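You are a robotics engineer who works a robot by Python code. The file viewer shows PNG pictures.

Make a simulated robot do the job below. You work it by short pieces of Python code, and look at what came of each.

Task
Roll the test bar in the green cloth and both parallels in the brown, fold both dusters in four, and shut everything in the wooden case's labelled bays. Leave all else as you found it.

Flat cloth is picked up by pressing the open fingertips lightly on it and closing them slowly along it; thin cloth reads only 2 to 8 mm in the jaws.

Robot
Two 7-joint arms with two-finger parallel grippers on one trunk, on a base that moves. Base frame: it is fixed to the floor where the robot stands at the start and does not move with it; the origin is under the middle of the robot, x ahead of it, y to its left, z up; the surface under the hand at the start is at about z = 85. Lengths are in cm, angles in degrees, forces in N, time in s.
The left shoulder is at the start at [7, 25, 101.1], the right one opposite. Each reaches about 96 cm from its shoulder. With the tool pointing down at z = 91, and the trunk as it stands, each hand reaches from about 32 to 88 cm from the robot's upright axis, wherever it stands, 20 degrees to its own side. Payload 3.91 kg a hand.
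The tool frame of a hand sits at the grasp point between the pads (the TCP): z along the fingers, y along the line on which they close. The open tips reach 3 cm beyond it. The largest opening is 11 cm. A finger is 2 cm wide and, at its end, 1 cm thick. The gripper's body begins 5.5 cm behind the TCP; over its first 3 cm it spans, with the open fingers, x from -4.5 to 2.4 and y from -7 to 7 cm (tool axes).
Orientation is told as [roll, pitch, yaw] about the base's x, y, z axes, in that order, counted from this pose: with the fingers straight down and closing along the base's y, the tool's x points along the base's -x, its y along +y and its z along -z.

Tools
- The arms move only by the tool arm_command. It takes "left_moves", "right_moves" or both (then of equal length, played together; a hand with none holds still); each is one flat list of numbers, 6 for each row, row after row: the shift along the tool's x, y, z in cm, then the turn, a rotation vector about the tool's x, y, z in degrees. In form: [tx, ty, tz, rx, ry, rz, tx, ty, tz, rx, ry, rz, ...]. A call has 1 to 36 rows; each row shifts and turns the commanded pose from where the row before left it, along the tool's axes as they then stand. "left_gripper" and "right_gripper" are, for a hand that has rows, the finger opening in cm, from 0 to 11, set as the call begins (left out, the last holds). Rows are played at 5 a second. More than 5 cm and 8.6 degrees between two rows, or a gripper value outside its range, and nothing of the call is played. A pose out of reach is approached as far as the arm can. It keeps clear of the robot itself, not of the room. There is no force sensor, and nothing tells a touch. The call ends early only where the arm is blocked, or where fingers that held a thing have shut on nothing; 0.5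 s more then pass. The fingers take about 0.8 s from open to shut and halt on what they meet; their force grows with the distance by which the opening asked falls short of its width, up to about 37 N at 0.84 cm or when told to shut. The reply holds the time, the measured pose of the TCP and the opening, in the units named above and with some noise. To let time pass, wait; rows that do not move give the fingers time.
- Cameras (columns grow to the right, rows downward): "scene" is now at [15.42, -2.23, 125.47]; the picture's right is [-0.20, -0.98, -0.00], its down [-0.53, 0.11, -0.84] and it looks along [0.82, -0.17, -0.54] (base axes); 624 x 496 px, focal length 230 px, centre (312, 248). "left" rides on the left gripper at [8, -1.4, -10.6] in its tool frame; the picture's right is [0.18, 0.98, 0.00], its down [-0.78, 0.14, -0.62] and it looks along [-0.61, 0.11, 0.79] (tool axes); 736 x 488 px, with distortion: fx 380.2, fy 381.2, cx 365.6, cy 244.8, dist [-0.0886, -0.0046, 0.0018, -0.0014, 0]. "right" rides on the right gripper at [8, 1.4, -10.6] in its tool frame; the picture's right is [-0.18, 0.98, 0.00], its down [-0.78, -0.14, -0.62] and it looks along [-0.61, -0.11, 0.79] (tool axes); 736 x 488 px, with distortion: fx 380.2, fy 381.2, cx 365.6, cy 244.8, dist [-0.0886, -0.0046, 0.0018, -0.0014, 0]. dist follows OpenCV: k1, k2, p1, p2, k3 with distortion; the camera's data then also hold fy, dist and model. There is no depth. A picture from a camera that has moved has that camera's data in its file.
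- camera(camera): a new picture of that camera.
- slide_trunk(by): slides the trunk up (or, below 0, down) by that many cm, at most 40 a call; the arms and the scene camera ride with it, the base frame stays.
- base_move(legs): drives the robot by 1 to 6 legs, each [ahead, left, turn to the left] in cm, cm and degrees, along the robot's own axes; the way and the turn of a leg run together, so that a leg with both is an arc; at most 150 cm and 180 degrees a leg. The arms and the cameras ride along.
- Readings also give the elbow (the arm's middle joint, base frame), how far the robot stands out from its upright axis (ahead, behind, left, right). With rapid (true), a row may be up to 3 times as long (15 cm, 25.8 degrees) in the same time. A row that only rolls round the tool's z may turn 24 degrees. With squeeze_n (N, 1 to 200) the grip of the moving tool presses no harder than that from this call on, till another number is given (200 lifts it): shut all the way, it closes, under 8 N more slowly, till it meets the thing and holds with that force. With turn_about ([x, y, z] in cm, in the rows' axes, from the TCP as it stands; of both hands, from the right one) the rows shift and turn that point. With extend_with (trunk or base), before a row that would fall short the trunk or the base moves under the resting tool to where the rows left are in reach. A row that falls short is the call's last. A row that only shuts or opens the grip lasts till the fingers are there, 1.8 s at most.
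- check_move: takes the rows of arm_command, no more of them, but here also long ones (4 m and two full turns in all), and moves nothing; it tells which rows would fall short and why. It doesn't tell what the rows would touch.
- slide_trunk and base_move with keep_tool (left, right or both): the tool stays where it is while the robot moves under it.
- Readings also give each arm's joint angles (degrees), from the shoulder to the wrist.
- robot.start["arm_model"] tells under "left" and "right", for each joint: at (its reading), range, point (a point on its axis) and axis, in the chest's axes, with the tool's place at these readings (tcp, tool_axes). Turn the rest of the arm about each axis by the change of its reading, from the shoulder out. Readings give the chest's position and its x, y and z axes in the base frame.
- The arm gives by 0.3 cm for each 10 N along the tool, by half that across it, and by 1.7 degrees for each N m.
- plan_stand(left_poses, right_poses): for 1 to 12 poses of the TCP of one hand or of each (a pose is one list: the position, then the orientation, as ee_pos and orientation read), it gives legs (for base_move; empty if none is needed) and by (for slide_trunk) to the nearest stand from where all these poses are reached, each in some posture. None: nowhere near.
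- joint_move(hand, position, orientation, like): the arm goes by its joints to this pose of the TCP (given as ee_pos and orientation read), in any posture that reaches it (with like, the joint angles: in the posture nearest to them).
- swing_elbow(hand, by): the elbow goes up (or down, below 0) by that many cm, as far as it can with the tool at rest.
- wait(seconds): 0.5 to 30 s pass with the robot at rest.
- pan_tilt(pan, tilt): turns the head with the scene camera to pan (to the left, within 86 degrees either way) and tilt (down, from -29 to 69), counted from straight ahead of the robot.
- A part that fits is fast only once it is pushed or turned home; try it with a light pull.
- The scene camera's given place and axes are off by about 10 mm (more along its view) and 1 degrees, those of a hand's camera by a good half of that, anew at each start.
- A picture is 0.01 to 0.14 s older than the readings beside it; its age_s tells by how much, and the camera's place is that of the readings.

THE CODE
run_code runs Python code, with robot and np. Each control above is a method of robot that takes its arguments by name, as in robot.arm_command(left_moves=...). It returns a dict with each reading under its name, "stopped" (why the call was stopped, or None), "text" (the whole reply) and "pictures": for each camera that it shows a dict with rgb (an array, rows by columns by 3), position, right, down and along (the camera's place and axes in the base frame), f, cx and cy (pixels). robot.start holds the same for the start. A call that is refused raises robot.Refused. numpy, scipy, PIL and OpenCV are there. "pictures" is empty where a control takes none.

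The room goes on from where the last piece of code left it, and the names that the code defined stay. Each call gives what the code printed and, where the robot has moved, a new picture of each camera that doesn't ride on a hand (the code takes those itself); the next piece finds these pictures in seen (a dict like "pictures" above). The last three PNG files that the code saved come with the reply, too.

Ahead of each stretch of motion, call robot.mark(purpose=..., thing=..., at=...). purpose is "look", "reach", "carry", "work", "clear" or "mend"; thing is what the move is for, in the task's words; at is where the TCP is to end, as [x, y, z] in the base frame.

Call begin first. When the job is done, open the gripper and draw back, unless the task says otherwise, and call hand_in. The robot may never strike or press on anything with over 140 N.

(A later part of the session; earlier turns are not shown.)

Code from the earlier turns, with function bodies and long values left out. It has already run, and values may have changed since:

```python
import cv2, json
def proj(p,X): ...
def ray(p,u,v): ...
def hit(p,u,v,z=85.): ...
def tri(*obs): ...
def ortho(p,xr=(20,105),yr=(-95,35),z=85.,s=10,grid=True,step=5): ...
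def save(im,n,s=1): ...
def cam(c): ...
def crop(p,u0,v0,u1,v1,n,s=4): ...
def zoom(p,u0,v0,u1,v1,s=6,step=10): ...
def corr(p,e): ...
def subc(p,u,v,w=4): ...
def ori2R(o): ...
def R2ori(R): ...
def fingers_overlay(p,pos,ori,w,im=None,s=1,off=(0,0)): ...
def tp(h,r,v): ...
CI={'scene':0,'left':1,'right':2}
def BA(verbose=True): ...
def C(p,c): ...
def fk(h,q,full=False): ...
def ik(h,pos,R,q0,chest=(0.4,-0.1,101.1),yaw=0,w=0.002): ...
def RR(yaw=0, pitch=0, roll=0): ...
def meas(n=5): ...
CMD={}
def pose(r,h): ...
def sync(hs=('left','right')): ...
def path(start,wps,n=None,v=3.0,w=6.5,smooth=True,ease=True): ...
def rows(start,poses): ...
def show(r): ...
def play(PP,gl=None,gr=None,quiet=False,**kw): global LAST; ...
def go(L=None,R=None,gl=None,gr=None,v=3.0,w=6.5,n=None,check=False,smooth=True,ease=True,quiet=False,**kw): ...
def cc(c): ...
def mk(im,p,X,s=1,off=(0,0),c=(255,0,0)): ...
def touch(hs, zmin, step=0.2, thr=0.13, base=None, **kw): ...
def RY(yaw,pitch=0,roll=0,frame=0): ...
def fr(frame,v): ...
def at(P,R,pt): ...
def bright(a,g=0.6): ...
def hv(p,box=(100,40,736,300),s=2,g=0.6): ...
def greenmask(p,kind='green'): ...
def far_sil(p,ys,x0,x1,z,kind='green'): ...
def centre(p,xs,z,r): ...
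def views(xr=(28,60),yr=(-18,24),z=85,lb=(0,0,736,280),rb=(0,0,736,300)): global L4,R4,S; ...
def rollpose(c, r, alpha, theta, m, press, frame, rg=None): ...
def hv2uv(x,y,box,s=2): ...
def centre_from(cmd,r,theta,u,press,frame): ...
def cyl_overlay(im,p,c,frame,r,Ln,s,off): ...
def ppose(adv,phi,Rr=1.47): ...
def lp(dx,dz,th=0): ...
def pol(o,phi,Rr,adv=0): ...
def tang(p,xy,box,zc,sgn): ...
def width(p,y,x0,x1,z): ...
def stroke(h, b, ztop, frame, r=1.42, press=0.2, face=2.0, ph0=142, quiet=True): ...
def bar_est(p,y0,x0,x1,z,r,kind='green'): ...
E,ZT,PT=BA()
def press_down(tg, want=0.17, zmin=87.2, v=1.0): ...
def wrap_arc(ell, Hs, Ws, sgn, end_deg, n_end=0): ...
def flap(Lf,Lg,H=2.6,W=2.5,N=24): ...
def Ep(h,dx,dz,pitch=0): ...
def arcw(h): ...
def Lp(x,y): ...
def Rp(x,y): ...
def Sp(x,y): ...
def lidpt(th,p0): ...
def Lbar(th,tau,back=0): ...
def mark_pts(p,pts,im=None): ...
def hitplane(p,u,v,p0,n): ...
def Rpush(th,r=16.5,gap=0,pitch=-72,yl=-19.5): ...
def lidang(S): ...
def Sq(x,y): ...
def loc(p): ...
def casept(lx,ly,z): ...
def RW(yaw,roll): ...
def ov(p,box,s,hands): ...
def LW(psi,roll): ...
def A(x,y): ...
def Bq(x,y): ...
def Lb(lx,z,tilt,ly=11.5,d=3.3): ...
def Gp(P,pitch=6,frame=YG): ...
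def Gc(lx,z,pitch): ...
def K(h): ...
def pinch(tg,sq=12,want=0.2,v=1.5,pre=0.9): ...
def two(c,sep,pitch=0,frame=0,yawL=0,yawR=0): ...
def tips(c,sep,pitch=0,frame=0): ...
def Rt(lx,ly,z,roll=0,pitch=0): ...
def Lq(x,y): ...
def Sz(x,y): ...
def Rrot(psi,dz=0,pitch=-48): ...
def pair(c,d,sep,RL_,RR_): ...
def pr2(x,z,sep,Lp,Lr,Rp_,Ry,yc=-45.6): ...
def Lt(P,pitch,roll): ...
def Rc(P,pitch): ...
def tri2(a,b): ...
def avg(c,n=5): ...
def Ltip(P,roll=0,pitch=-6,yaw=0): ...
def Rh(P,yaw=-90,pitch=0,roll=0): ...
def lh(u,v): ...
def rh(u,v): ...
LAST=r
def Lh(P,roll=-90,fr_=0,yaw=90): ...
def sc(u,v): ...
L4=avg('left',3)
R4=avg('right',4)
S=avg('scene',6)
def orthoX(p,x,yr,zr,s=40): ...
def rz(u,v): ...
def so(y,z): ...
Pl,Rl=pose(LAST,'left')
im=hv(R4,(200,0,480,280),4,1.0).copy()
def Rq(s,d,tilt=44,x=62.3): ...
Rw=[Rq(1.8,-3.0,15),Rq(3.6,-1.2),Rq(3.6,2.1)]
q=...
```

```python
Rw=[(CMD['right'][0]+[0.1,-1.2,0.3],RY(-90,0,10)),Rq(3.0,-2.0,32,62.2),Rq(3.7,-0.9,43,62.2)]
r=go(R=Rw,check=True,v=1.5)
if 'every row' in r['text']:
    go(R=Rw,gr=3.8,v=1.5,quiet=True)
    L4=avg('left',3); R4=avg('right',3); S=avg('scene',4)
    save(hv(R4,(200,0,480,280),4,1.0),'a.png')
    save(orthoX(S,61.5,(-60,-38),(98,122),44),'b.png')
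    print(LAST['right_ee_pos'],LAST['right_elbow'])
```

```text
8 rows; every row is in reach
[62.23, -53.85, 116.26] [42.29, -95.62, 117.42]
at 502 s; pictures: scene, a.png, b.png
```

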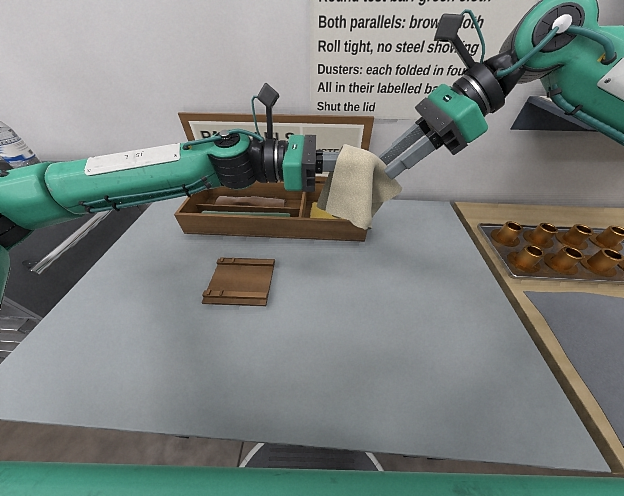

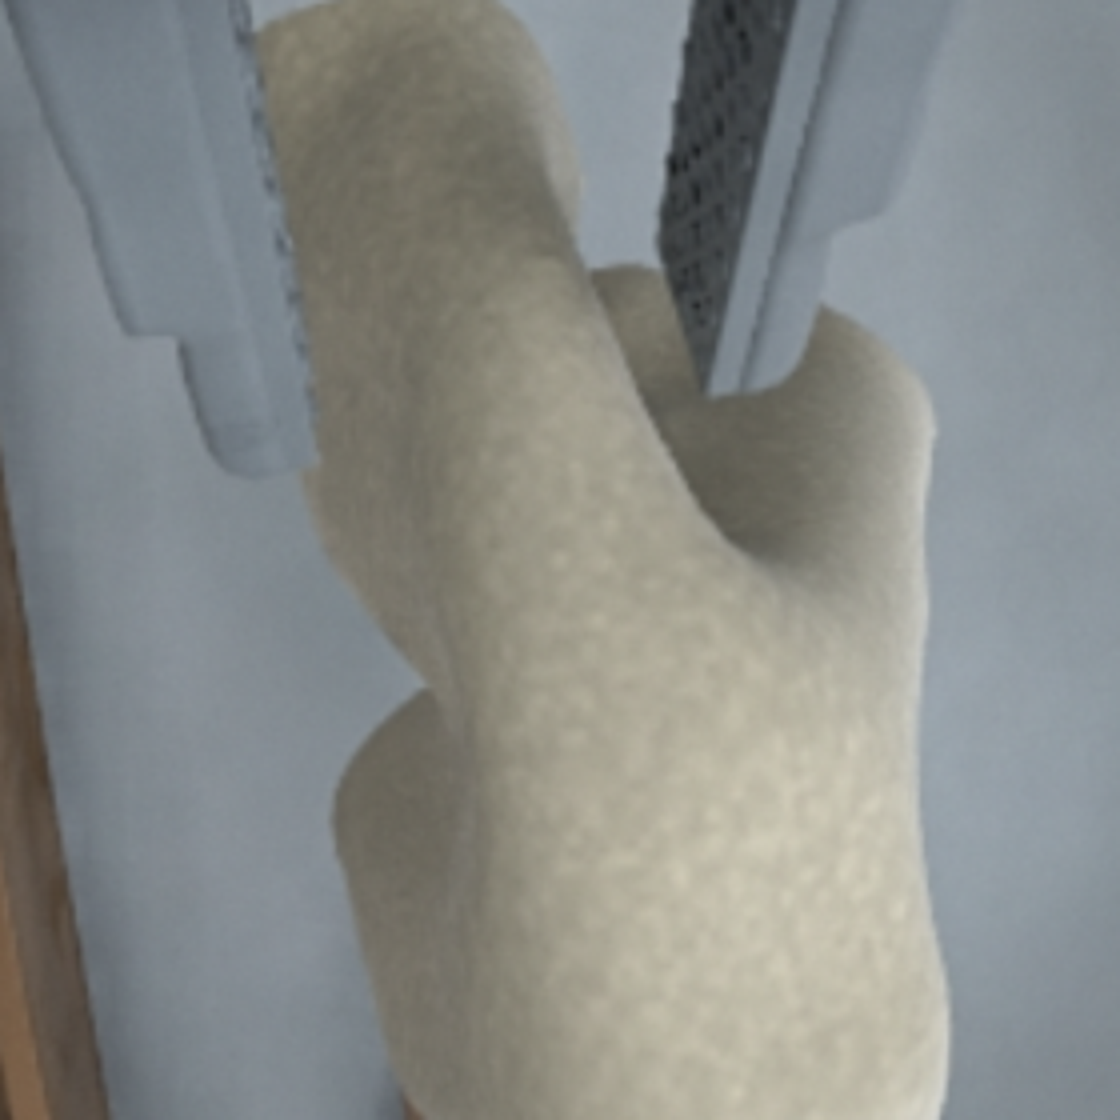

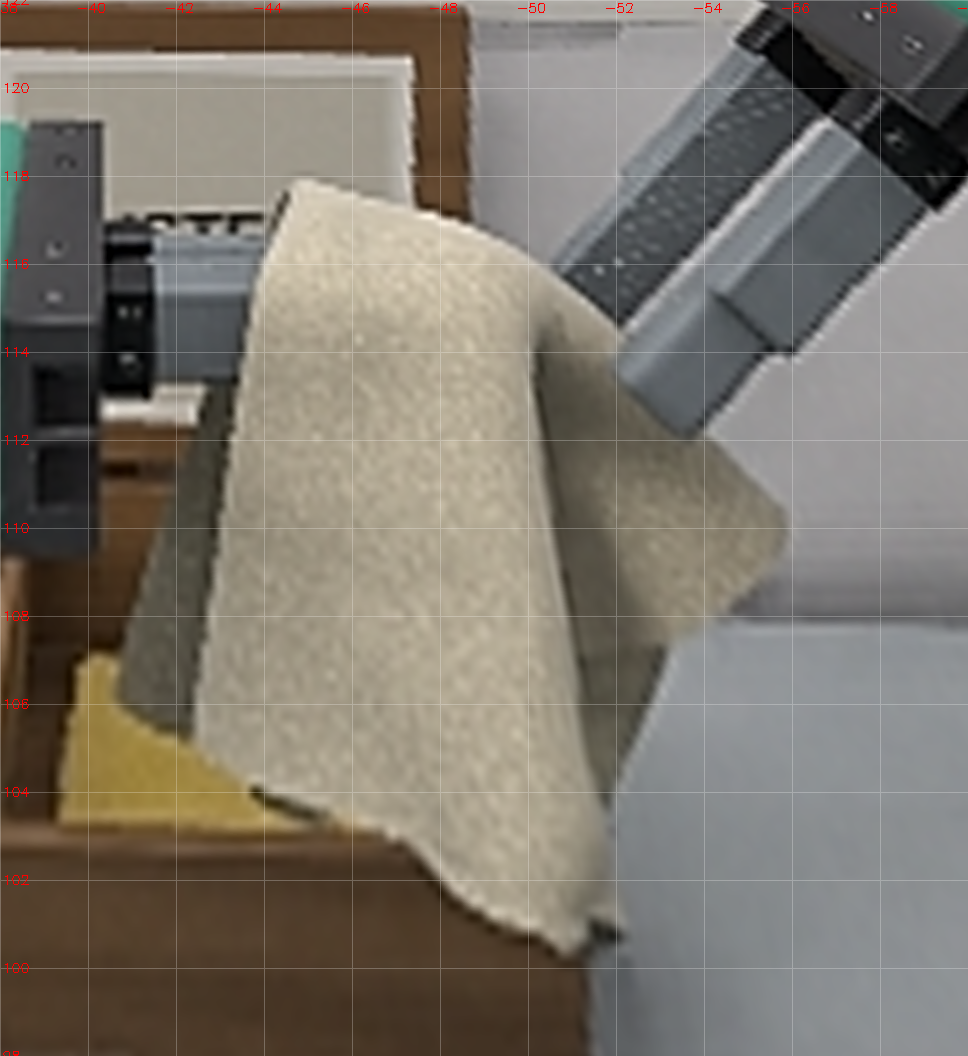

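```python
go(R=[Rq(3.25,1.6,43,62.15)],v=0.8,quiet=True)
R4=avg('right',2); a=hv(R4,(200,0,480,280),2.2,1.0)
go(R=[],gr=0,n=5,squeeze_n=7.5,quiet=True); print(LAST['right_width'])
go(R=[],gr=0,n=1,squeeze_n=14,quiet=True); print(LAST['right_width'],LAST['right_ee_pos'],CMD['right'][0])
R4=avg('right',3); S=avg('scene',4)
save(np.hstack([a,hv(R4,(200,0,480,280),2.2,1.0)]),'a.png')
save(orthoX(S,61.5,(-60,-38),(98,122),44),'b.png')
```

```text
0.42
0.39 [62.18, -51.75, 114.95] [ 62.15       -51.63649508 114.9500611 ]
at 508 s; pictures: scene, a.png, b.png
```

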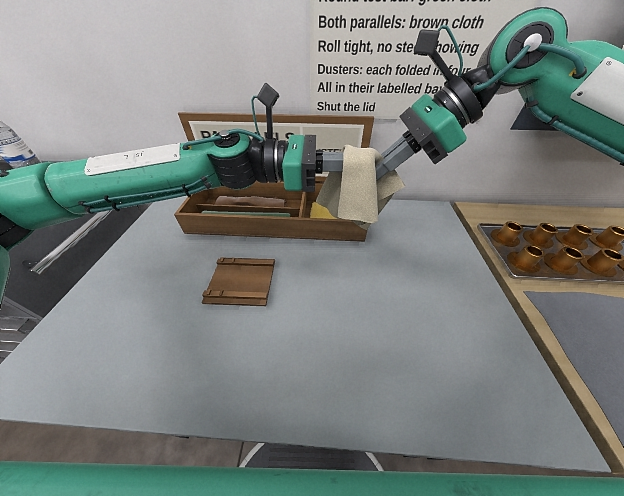

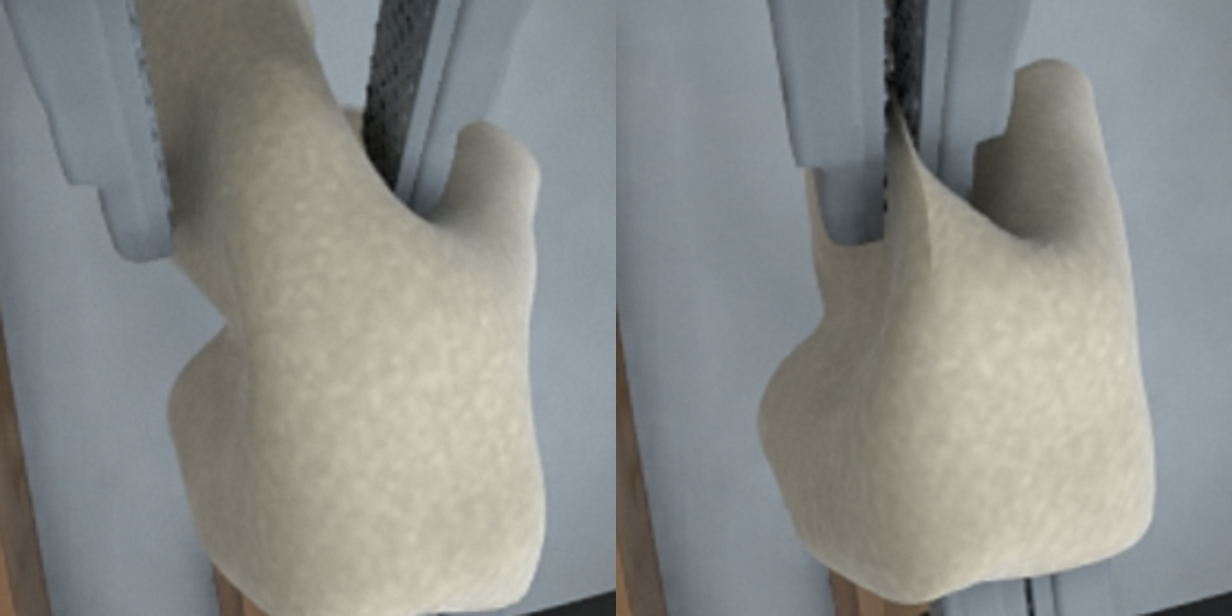

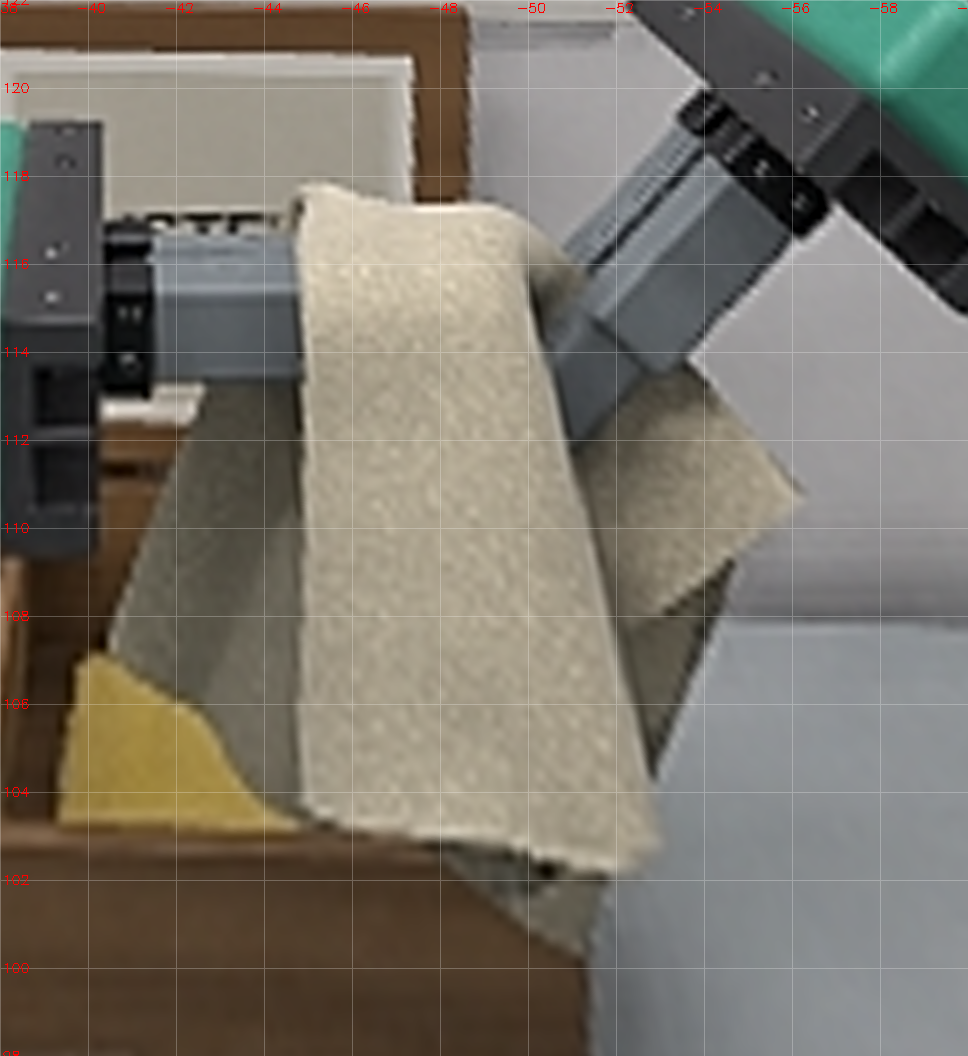

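```python
robot.mark(purpose='mend',thing='cream duster',at=[62.2,-52,119])
Rw=[Rh([62.15,-50.9,113.7],roll=28),Rh([62.15,-51.8,115.2],roll=10),Rh([62.15,-52.2,116.3],roll=0)]
Lw=[Lh([61.7,-48.2,113.6]),Lh([61.9,-46.3,111.5]),Lh([62,-41,110]),Lh([62,-35,110.5])]
r=go(L=Lw,R=Rw,check=True,v=1.3,w=5)
if 'every row' in r['text']:
    go(L=Lw,R=Rw,v=1.3,w=5,quiet=True)
    print(LAST['right_width'],LAST['left_elbow'])
    L4=avg('left',3); R4=avg('right',3); S=avg('scene',4)
    save(np.vstack([hv(L4,(0,0,736,400),1.4,0.8),hv(R4,(0,0,736,400),1.4,0.8)]),'a.png')
    save(orthoX(S,61.5,(-62,-40),(98,122),44),'b.png')
```

```text
15 rows; every row is in reach
0.39 [40.3, 17.2, 108.4]
at 513 s; pictures: scene, a.png, b.png
```

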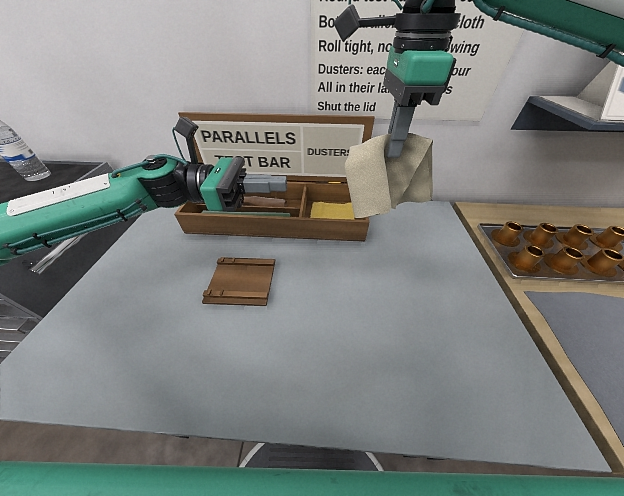

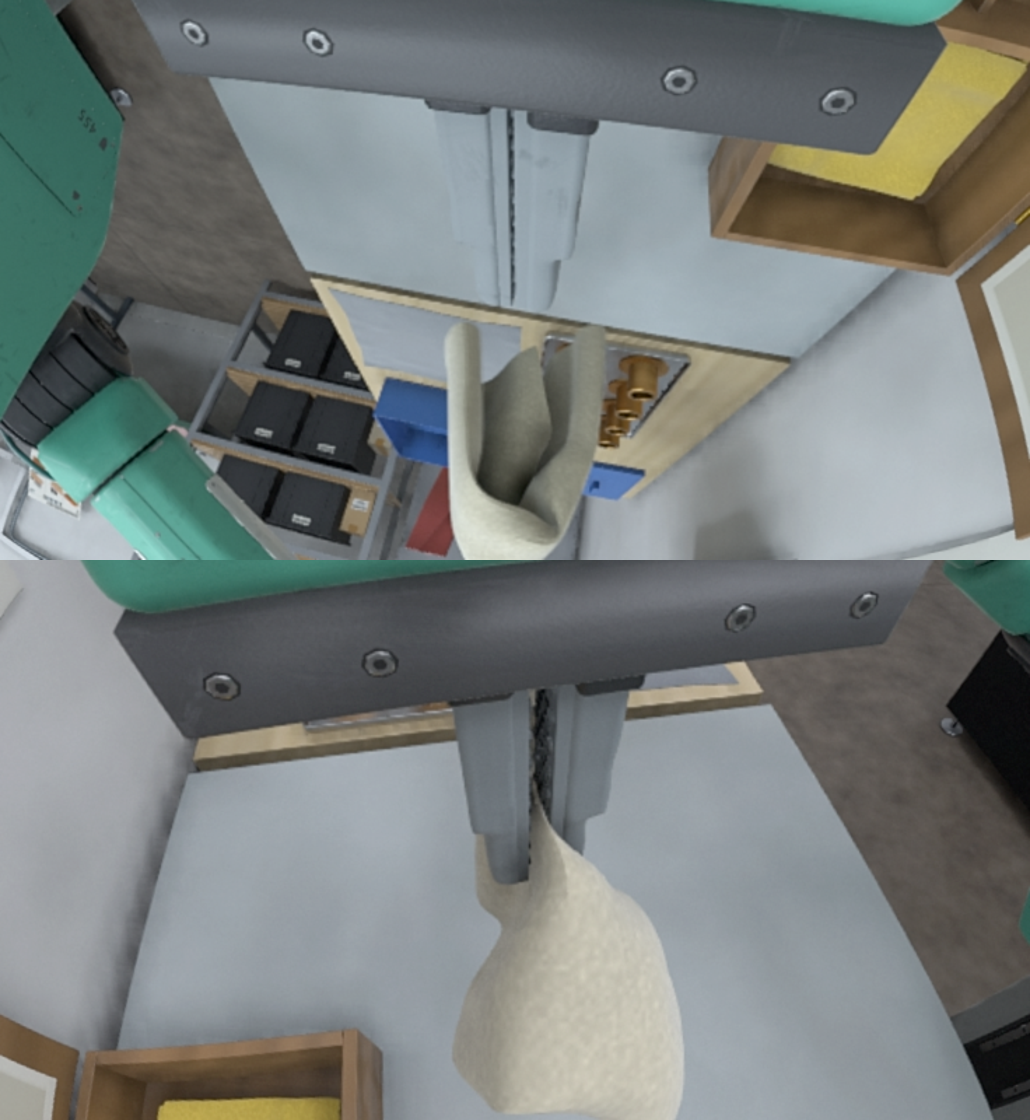

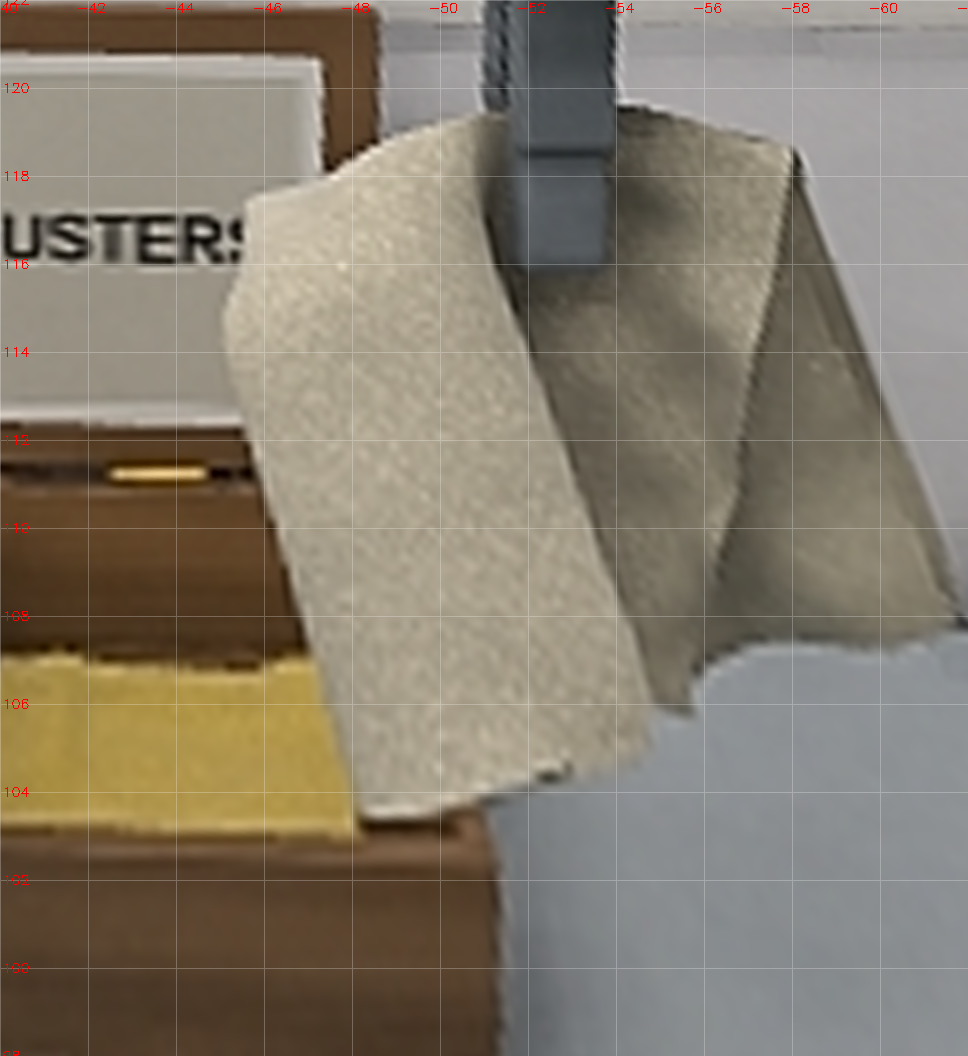

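```python
save(hv(L4,(250,0,480,200),5,1.0),'a.png')
print('near tube bottom',tri((S,*so(-48.3,103.4)),(L4,*lh(460,322))))
print('ridge end',tri((S,*so(-45.6,117.4)),(R4,*rh(500,1112))))
for nm,u,v in (('near wall',450,470),('far wall',590,470),('top inner',510,505),('far bottom',595,327),('near bottom',460,322)):
    print(nm,[np.round(hitplane(L4,*lh(u,v),[0,y,0],[0,1,0]),1) for y in (-45,-46,-48)])
for nm,u,v in (('far',453,1055),('near',683,1060),('end',500,1112)):
    print(nm,[np.round(hit(R4,*rh(u,v),z),1) for z in (114,116,117.5)])
print(LAST['left_ee_pos'],LAST['right_ee_pos'])
```

```text
near tube bottom (array([ 57.87, -47.53, 106.3 ]), array([0.04, 0.04]))
ridge end (array([ 64.26, -45.88, 116.28]), array([0.12, 0.12]))
near wall [array([ 59.6, -45. , 114.3]), array([ 59.5, -46. , 114.1]), array([ 59.2, -48. , 113.7])]
far wall [array([ 65.4, -45. , 113.2]), array([ 65.4, -46. , 113. ]), array([ 65.6, -48. , 112.5])]
top inner [array([ 62.3, -45. , 115.2]), array([ 62.3, -46. , 115. ]), array([ 62.2, -48. , 114.7])]
far bottom [array([ 64.9, -45. , 106.6]), array([ 65. , -46. , 106.1]), array([ 65.1, -48. , 105.1])]
near bottom [array([ 58.4, -45. , 107.5]), array([ 58.2, -46. , 107.1]), array([ 57.8, -48. , 106.1])]
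far [array([ 65.4, -47.6, 114. ]), array([ 65.2, -47.2, 116. ]), array([ 65. , -46.9, 117.5])]
near [array([ 59.2, -46.2, 114. ]), array([ 59.8, -46. , 116. ]), array([ 60.2, -45.9, 117.5])]
end [array([ 64.3, -46. , 114. ]), array([ 64.3, -45.8, 116. ]), array([ 64.2, -45.7, 117.5])]
[62.03, -32.04, 110.51] [62.15, -52.27, 119.25]
at 513 s; pictures: a.png
```

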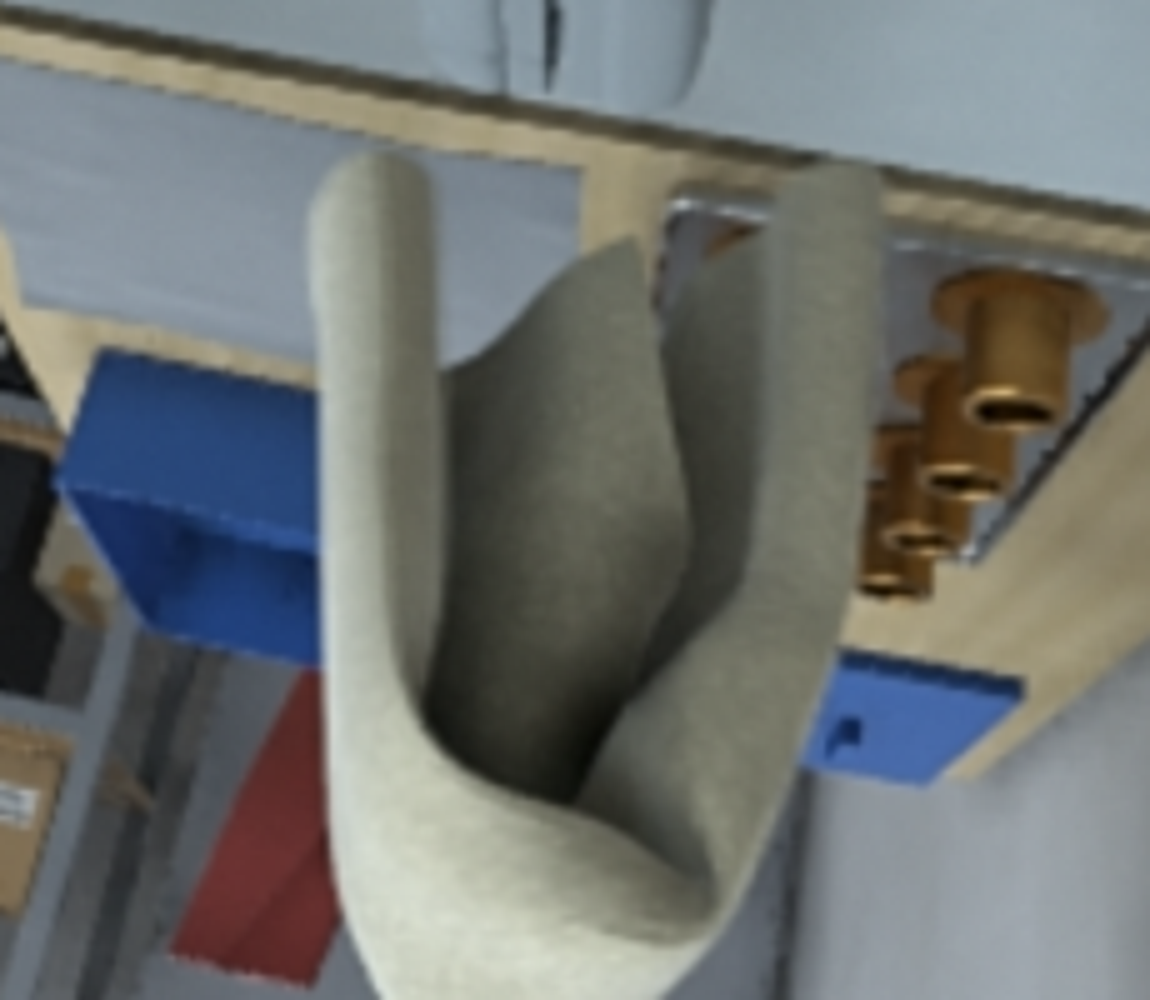

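```python
robot.mark(purpose='mend',thing='cream duster',at=[62.4,-45.6,115.2])
Lw=[Lh([62.3,-41,114.4]),Lh([62.4,-45,115.2]),Lh([62.4,-48.6,115.2])]
r=go(L=Lw,check=True,v=1.6)
if 'every row' in r['text']:
    go(L=Lw,gl=8.2,v=1.6,quiet=True)
    L4=avg('left',2); a=hv(L4,(100,0,636,330),1.3,0.9)
    save(a,'a.png'); S=avg('scene',3)
    save(orthoX(S,61.5,(-62,-40),(98,122),36),'b.png')
    print(LAST['left_width'],LAST['left_ee_pos'])
```

```text
12 rows; every row is in reach
8.15 [62.44, -45.66, 115.24]
at 516 s; pictures: scene, a.png, b.png
```

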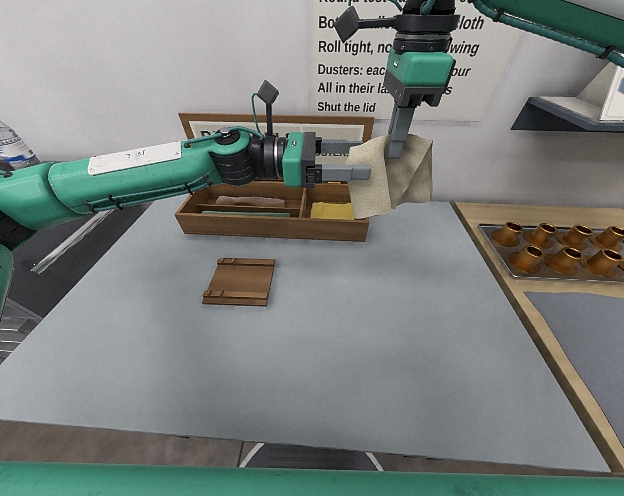

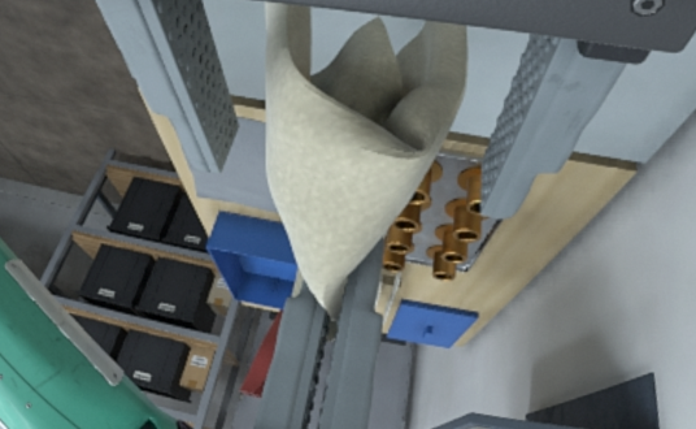

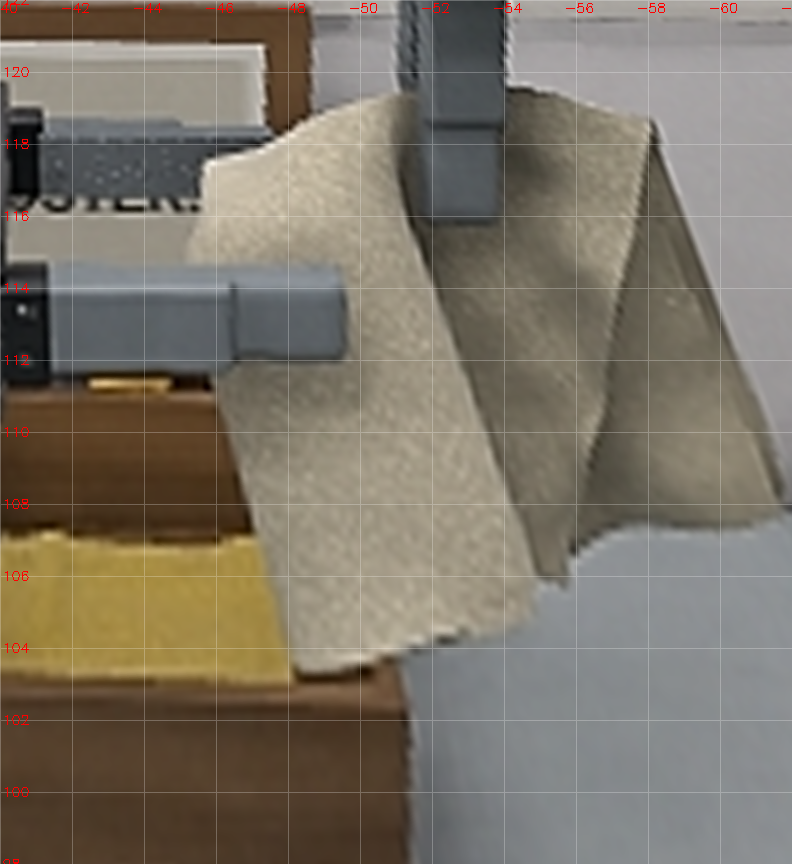

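```python
R4=avg('right',3)
def l2(u,v): return (636-u/1.3,330-v/1.3)
print('far top',tri((S,*so(-45.6,117.4)),(L4,*l2(420,155))))
print('near top',tri((S,*so(-45.1,114.7)),(L4,*l2(292,72))))
save(ortho(R4,(56,69),(-54,-41),z=115.6,s=60,step=1),'a.png')
save(ortho(L4,(56,69),(-54,-41),z=115.6,s=60,step=1),'b.png')
```

```text
far top (array([ 64.27, -45.98, 116.25]), array([0.02, 0.02]))
near top (array([ 60.64, -44.92, 115.03]), array([0.1, 0.1]))
at 516 s; pictures: a.png, b.png
```

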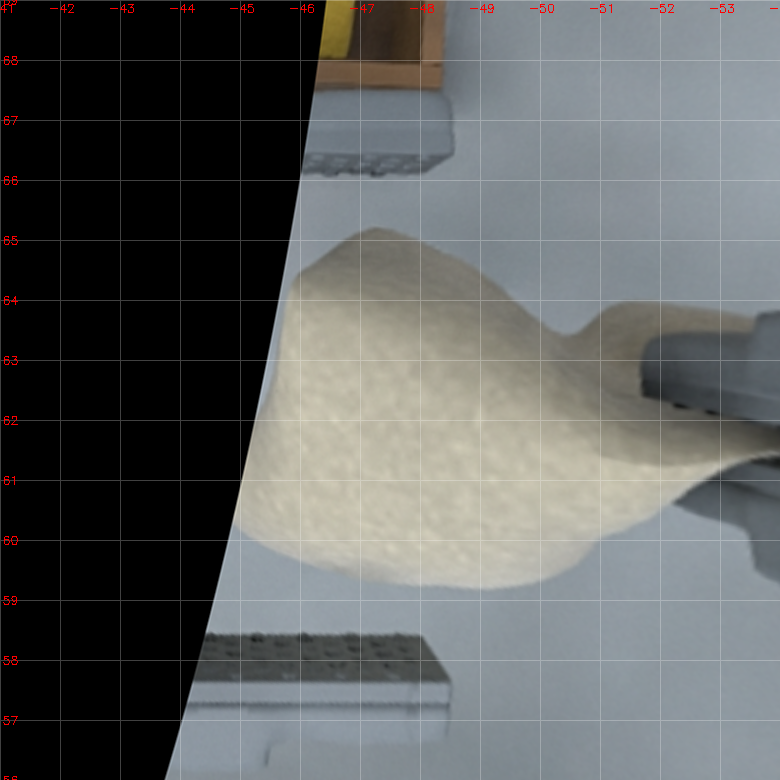

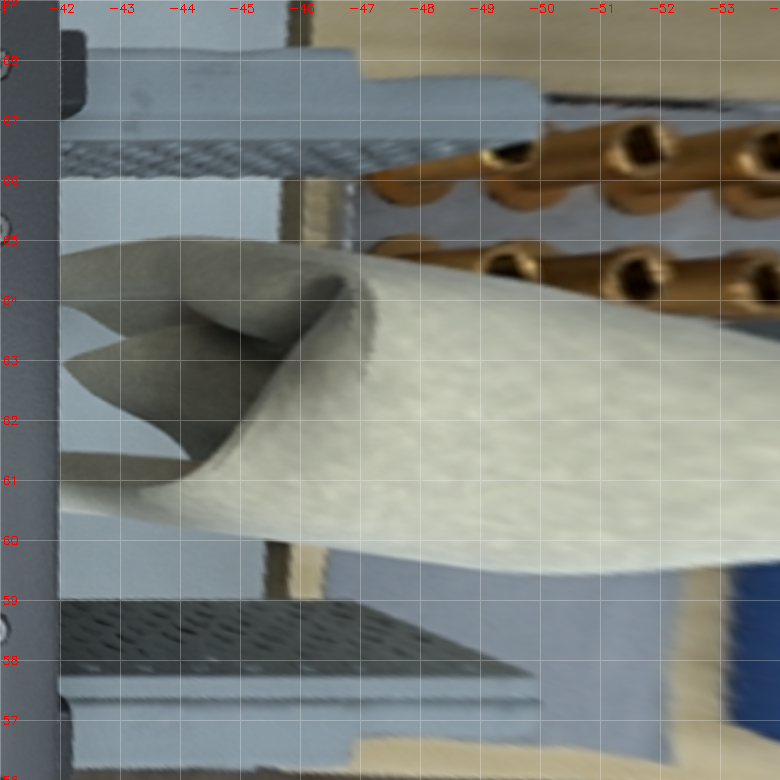

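```python
def Lframe(yawd,rolld,down=0):
    z=np.array([-np.sin(np.radians(yawd))*np.cos(np.radians(down)),-np.cos(np.radians(yawd))*np.cos(np.radians(down)),-np.sin(np.radians(down))])
    y=np.array([-np.cos(np.radians(yawd)),np.sin(np.radians(yawd)),0]); x=np.cross(y,z)
    c,s=np.cos(np.radians(rolld)),np.sin(np.radians(rolld))
    return np.stack([x*c-y*s,y*c+x*s,z],1)
print(np.round(Lframe(0,0)-RY(90,0,-90),3))
Lw=[at([62.4,-48.3,115.0],Lframe(19,30),[0,0,3])]
r=go(L=Lw,check=True,v=1.5)
if 'every row' in r['text']:
    go(L=Lw,v=1.5,quiet=True)
    R4=avg('right',2); a=ortho(R4,(56,69),(-54,-41),z=115.6,s=45,step=1)
    go(L=[],gl=0,n=6,squeeze_n=7.5,quiet=True)
    print(LAST['left_width'],LAST['right_width'],LAST['left_elbow'])
    R4=avg('right',3); S=avg('scene',3); L4=avg('left',3)
    save(np.hstack([a,ortho(R4,(56,69),(-54,-41),z=115.6,s=45,step=1)]),'a.png')
    save(orthoX(S,61.5,(-62,-40),(98,122),36),'b.png')
    save(hv(L4,(100,0,636,330),1.6,0.9),'c.png')
```

```text
[[ 0.  0. -0.]
 [ 0.  0.  0.]
 [ 0.  0.  0.]]
7 rows; every row is in reach
0.45 0.39 [51.38, 4.91, 113.7]
at 524 s; pictures: scene, a.png, b.png, c.png
```

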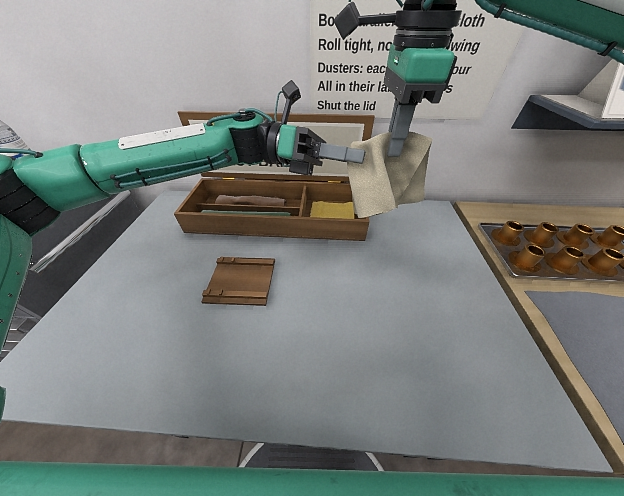

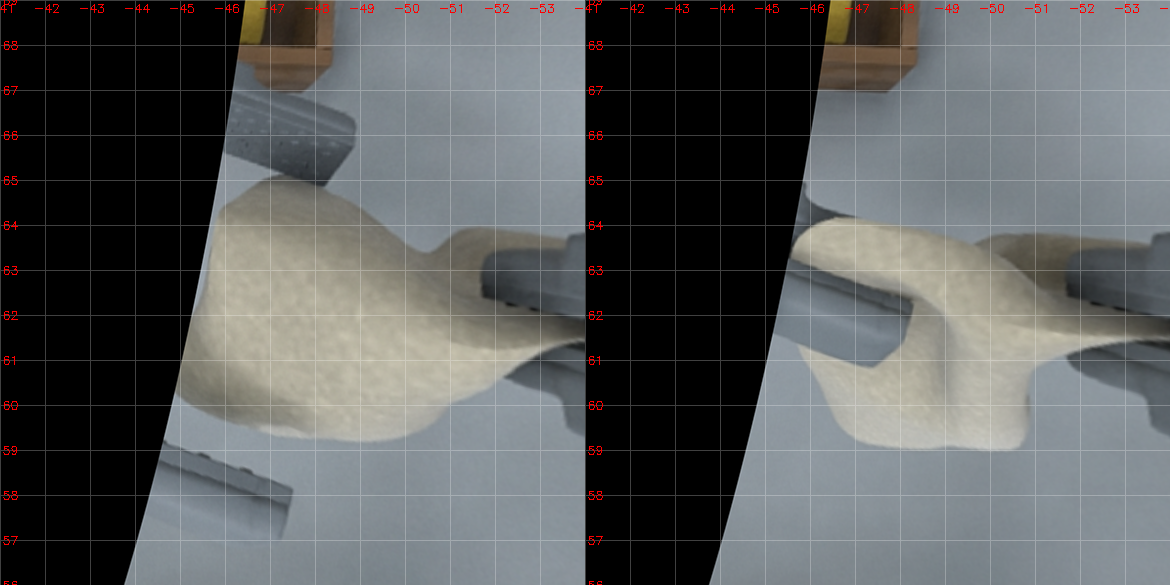

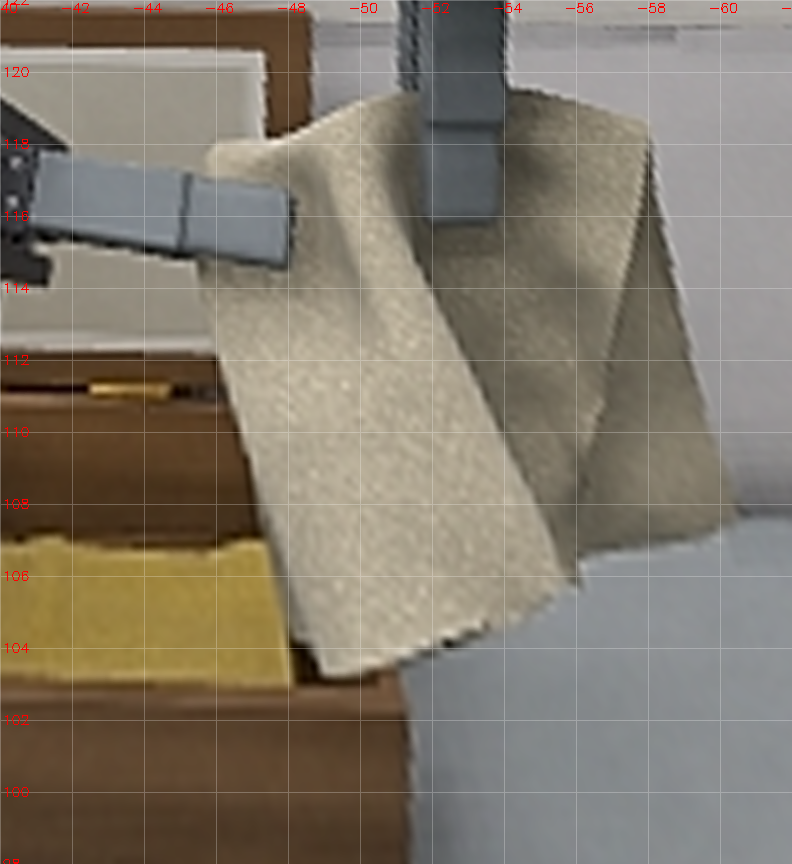

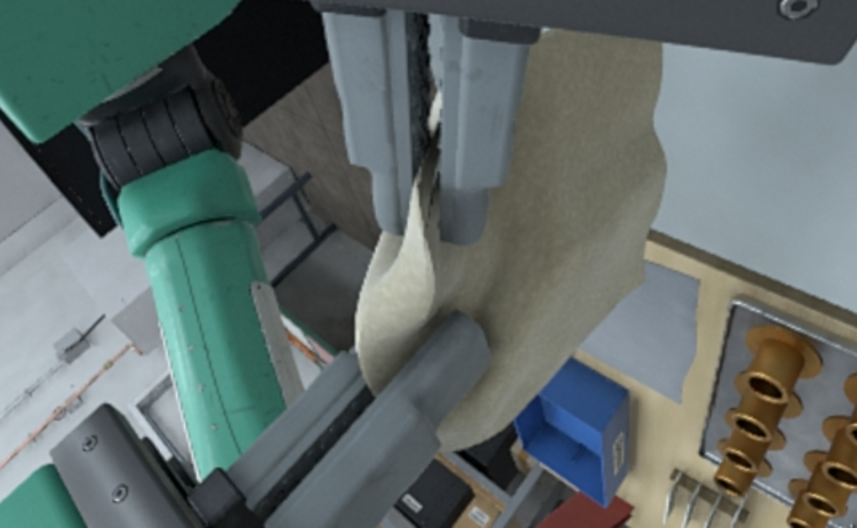

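```python
robot.mark(purpose='mend',thing='cream duster',at=[62.2,-50.4,110.3])
go(L=[],gl=0,n=1,squeeze_n=14,quiet=True)
Lw=[];Rw=[]
for t in (1/3,2/3,1):
    C=np.array([63.3,-45.7,117.2])*(1-t)+np.array([62.3,-45.7,115])*t
    RL=Lframe(19*(1-t),30*(1-t),60*t)
    ct=CMD['left'][1].T@(np.array([63.3,-45.7,117.2])-CMD['left'][0])*np.array([1,1-t,1])
    Lw.append(at(C,RL,ct))
    a=np.radians(17.5-62.5*t)
    Rw.append((np.array([62.15,C[1]+0.2*t-6.85*np.cos(a),C[2]+0.2*t+6.85*np.sin(a)]),RY(-90,0,55*t)))
print([np.round(w_[0],1) for w_ in Lw],[np.round(w_[0],1) for w_ in Rw],np.round(ct,2))
r=go(L=Lw,R=Rw,check=True,v=1.5,w=5.5)
if 'every row' in r['text']:
    go(L=Lw,R=Rw,v=1.5,w=5.5,quiet=True)
    S=avg('scene',2); a=orthoX(S,61.5,(-60,-32),(92,120),22)
    go(R=[],gr=4.5,n=4,quiet=True)
    print(LAST['left_width'],LAST['right_width'],LAST['left_elbow'],LAST['right_elbow'])
    R4=avg('right',3); S=avg('scene',3); L4=avg('left',3)
    save(np.hstack([a,orthoX(S,61.5,(-60,-32),(92,120),22)]),'b.png')
    save(np.vstack([hv(L4,(0,0,736,400),1.4,0.8),hv(R4,(0,0,736,400),1.4,0.8)]),'a.png')
```

```text
[array([ 63.2, -44.8, 114.6]), array([ 62.8, -44.3, 114.4]), array([ 62.3, -43.9, 114.3])] [array([ 62.2, -52.5, 116.1]), array([ 62.2, -51.8, 113.1]), array([ 62.2, -50.3, 110.4])] [1.91 0.   0.25]
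15 rows; every row is in reach
Traceback (most recent call last):
  File "code193", line 15, in <module>
    S=avg('scene',2); a=orthoX(S,61.5,(-60,-32),(92,120),22)
  File "code162", line 7, in avg
    ps=[cc(c) for i in range(n)]; p=dict(ps[-1]); p['rgb']=np.mean([q['rgb'].astype(float) for q in ps],0).astype(np.uint8); return p
        ~~^^^
  File "code11", line 56, in cc
    def cc(c): return C(cam(c),c)
                      ~^^^^^^^^^^
TypeError: 'numpy.ndarray' object is not callable
at 529 s; pictures: scene
```

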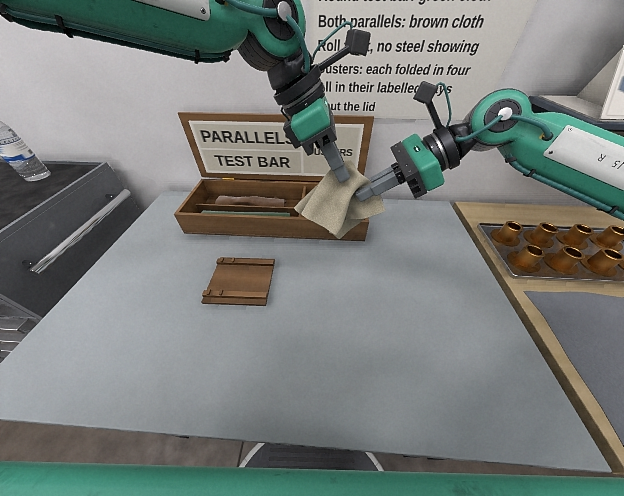

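```python
import linecache
Ccorner=C
found=[]
for k in list(linecache.cache.keys()):
    if str(k).startswith('code'):
        src=''.join(linecache.getlines(k))
        if 'def C(' in src: found.append((k,src))
for k,src in found:
    i=src.index('def C('); print(k,'\n',src[i:i+900],'\n-----')
```

```text
code6 
 def C(p,c): return corr(p,E[CI[c]])
s0=C(S0,'scene');s1=C(S1,'scene');l0=C(L0,'left');r0=C(R0,'right')
zl=PT['cTFL'][2]
for n,uv in dict(TFR=(438.5,219),TBR=(408.5,197.3),TBL=(265.7,204),hL=(338,221),hR=(369,219.3)).items(): print(n,hit(s0,*uv,zl).round(2))
print('hbar',tri((s0,369.5,210.5),(l0,40,281)))
print('bar near',tri((s0,348.3,298.5),(l0,163,26),(r0,550,72.5)))
print('table far',hit(s0,219,224,ZT),hit(s0,473,210,ZT),'near',hit(s0,116,464,ZT))
 
-----
code194 
 def C(' in src: found.append((k,src))
for k,src in found:
    i=src.index('def C('); print(k,'\n',src[i:i+900],'\n-----') 
-----
at 529 s; pictures: none, as the robot has not moved
```

```python
def C(p,c): return corr(p,E[CI[c]])
S=avg('scene',2); a=orthoX(S,61.5,(-60,-32),(92,120),22)
go(R=[],gr=4.5,n=4,quiet=True)
print(LAST['left_width'],LAST['right_width'],LAST['left_elbow'],LAST['right_elbow'])
R4=avg('right',3); S=avg('scene',3); L4=avg('left',3)
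save(np.hstack([a,orthoX(S,61.5,(-60,-32),(92,120),22)]),'b.png')
save(np.vstack([hv(L4,(0,0,736,400),1.4,0.8),hv(R4,(0,0,736,400),1.4,0.8)]),'a.png')
```

```text
0.39 4.48 [43.61, -3.01, 138.4] [42.29, -96.2, 112.48]
at 531 s; pictures: scene, b.png, a.png
```

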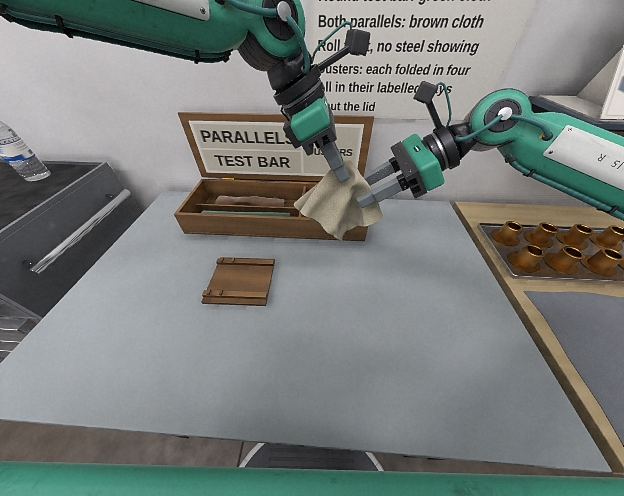

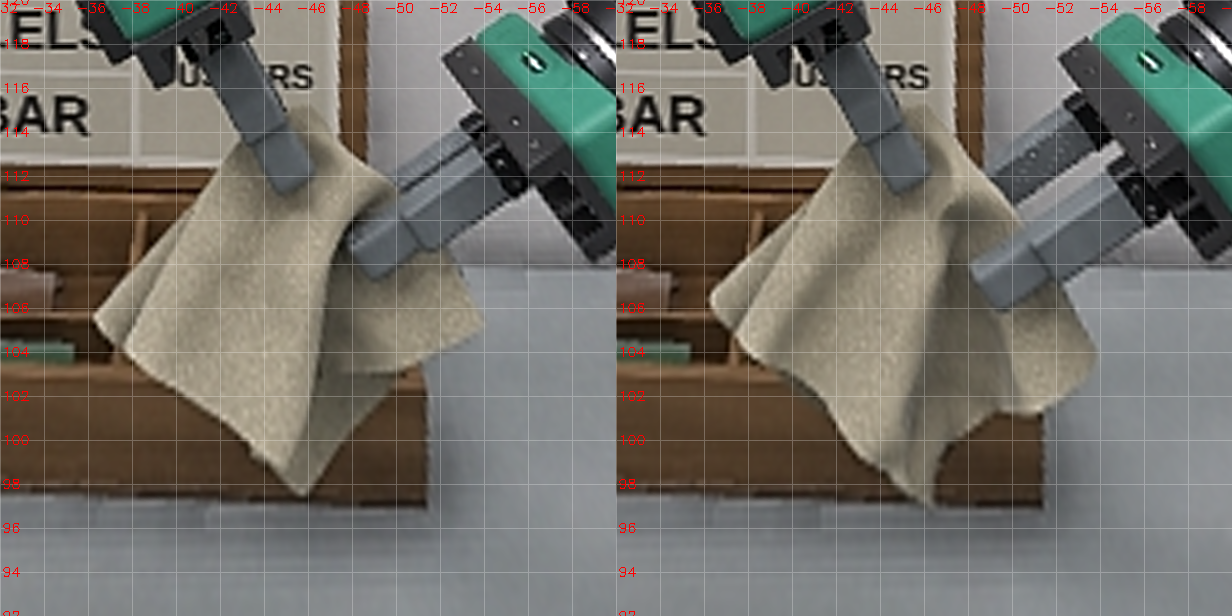

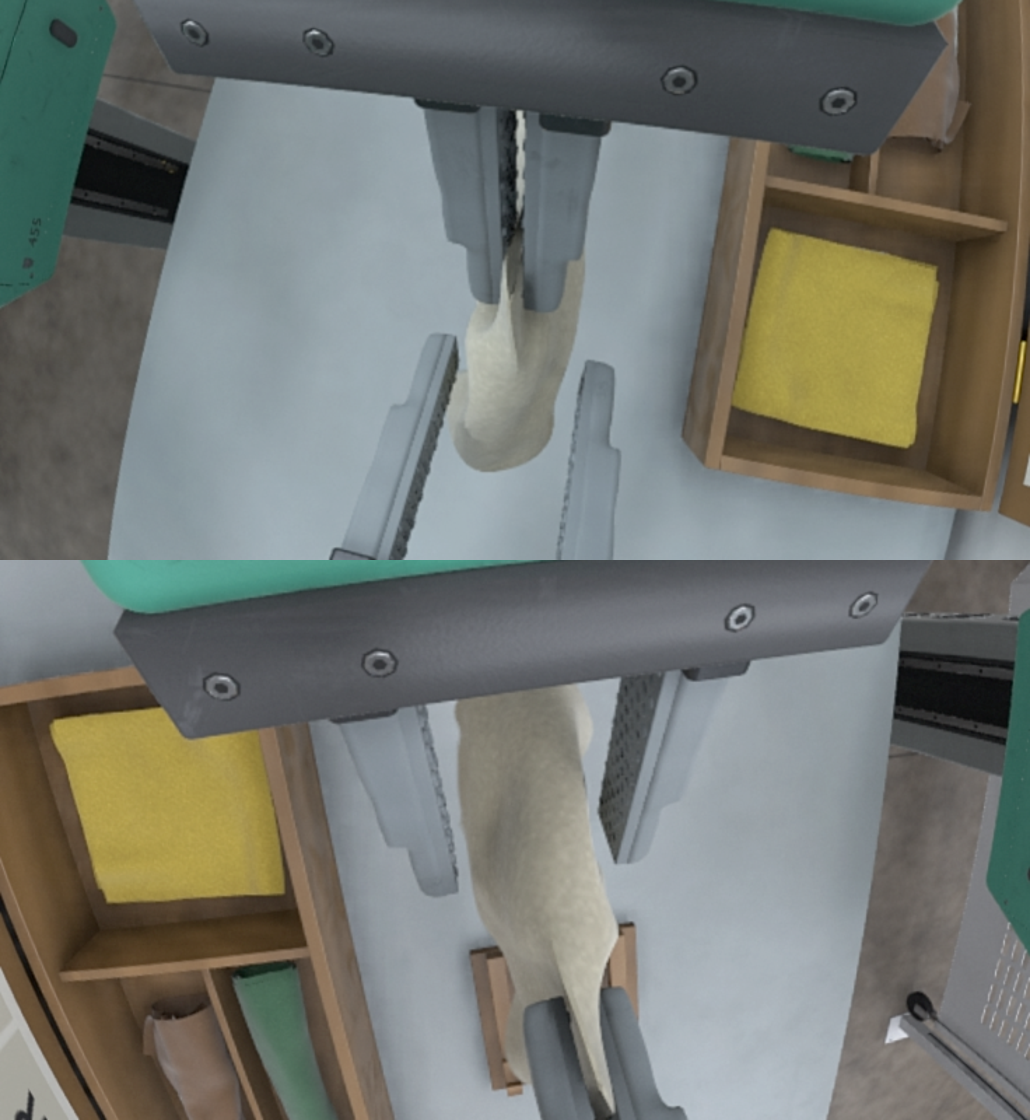

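```python
p,Rr=CMD['right']
go(R=[(p+[0,-0.15,-0.4],Rr)],gr=0,n=6,squeeze_n=7.5,quiet=True); print(LAST['right_width'])
go(R=[],gr=0,n=1,squeeze_n=14,quiet=True); print(LAST['right_width'],LAST['left_width'])
R4=avg('right',2); S=avg('scene',3); L4=avg('left',2)
save(orthoX(S,61.5,(-60,-32),(92,120),32),'b.png')
save(np.vstack([hv(L4,(0,0,736,400),1.4,0.8),hv(R4,(0,0,736,400),1.4,0.8)]),'a.png')
```

```text
1.09
1.04 0.39
at 536 s; pictures: scene, b.png, a.png
```

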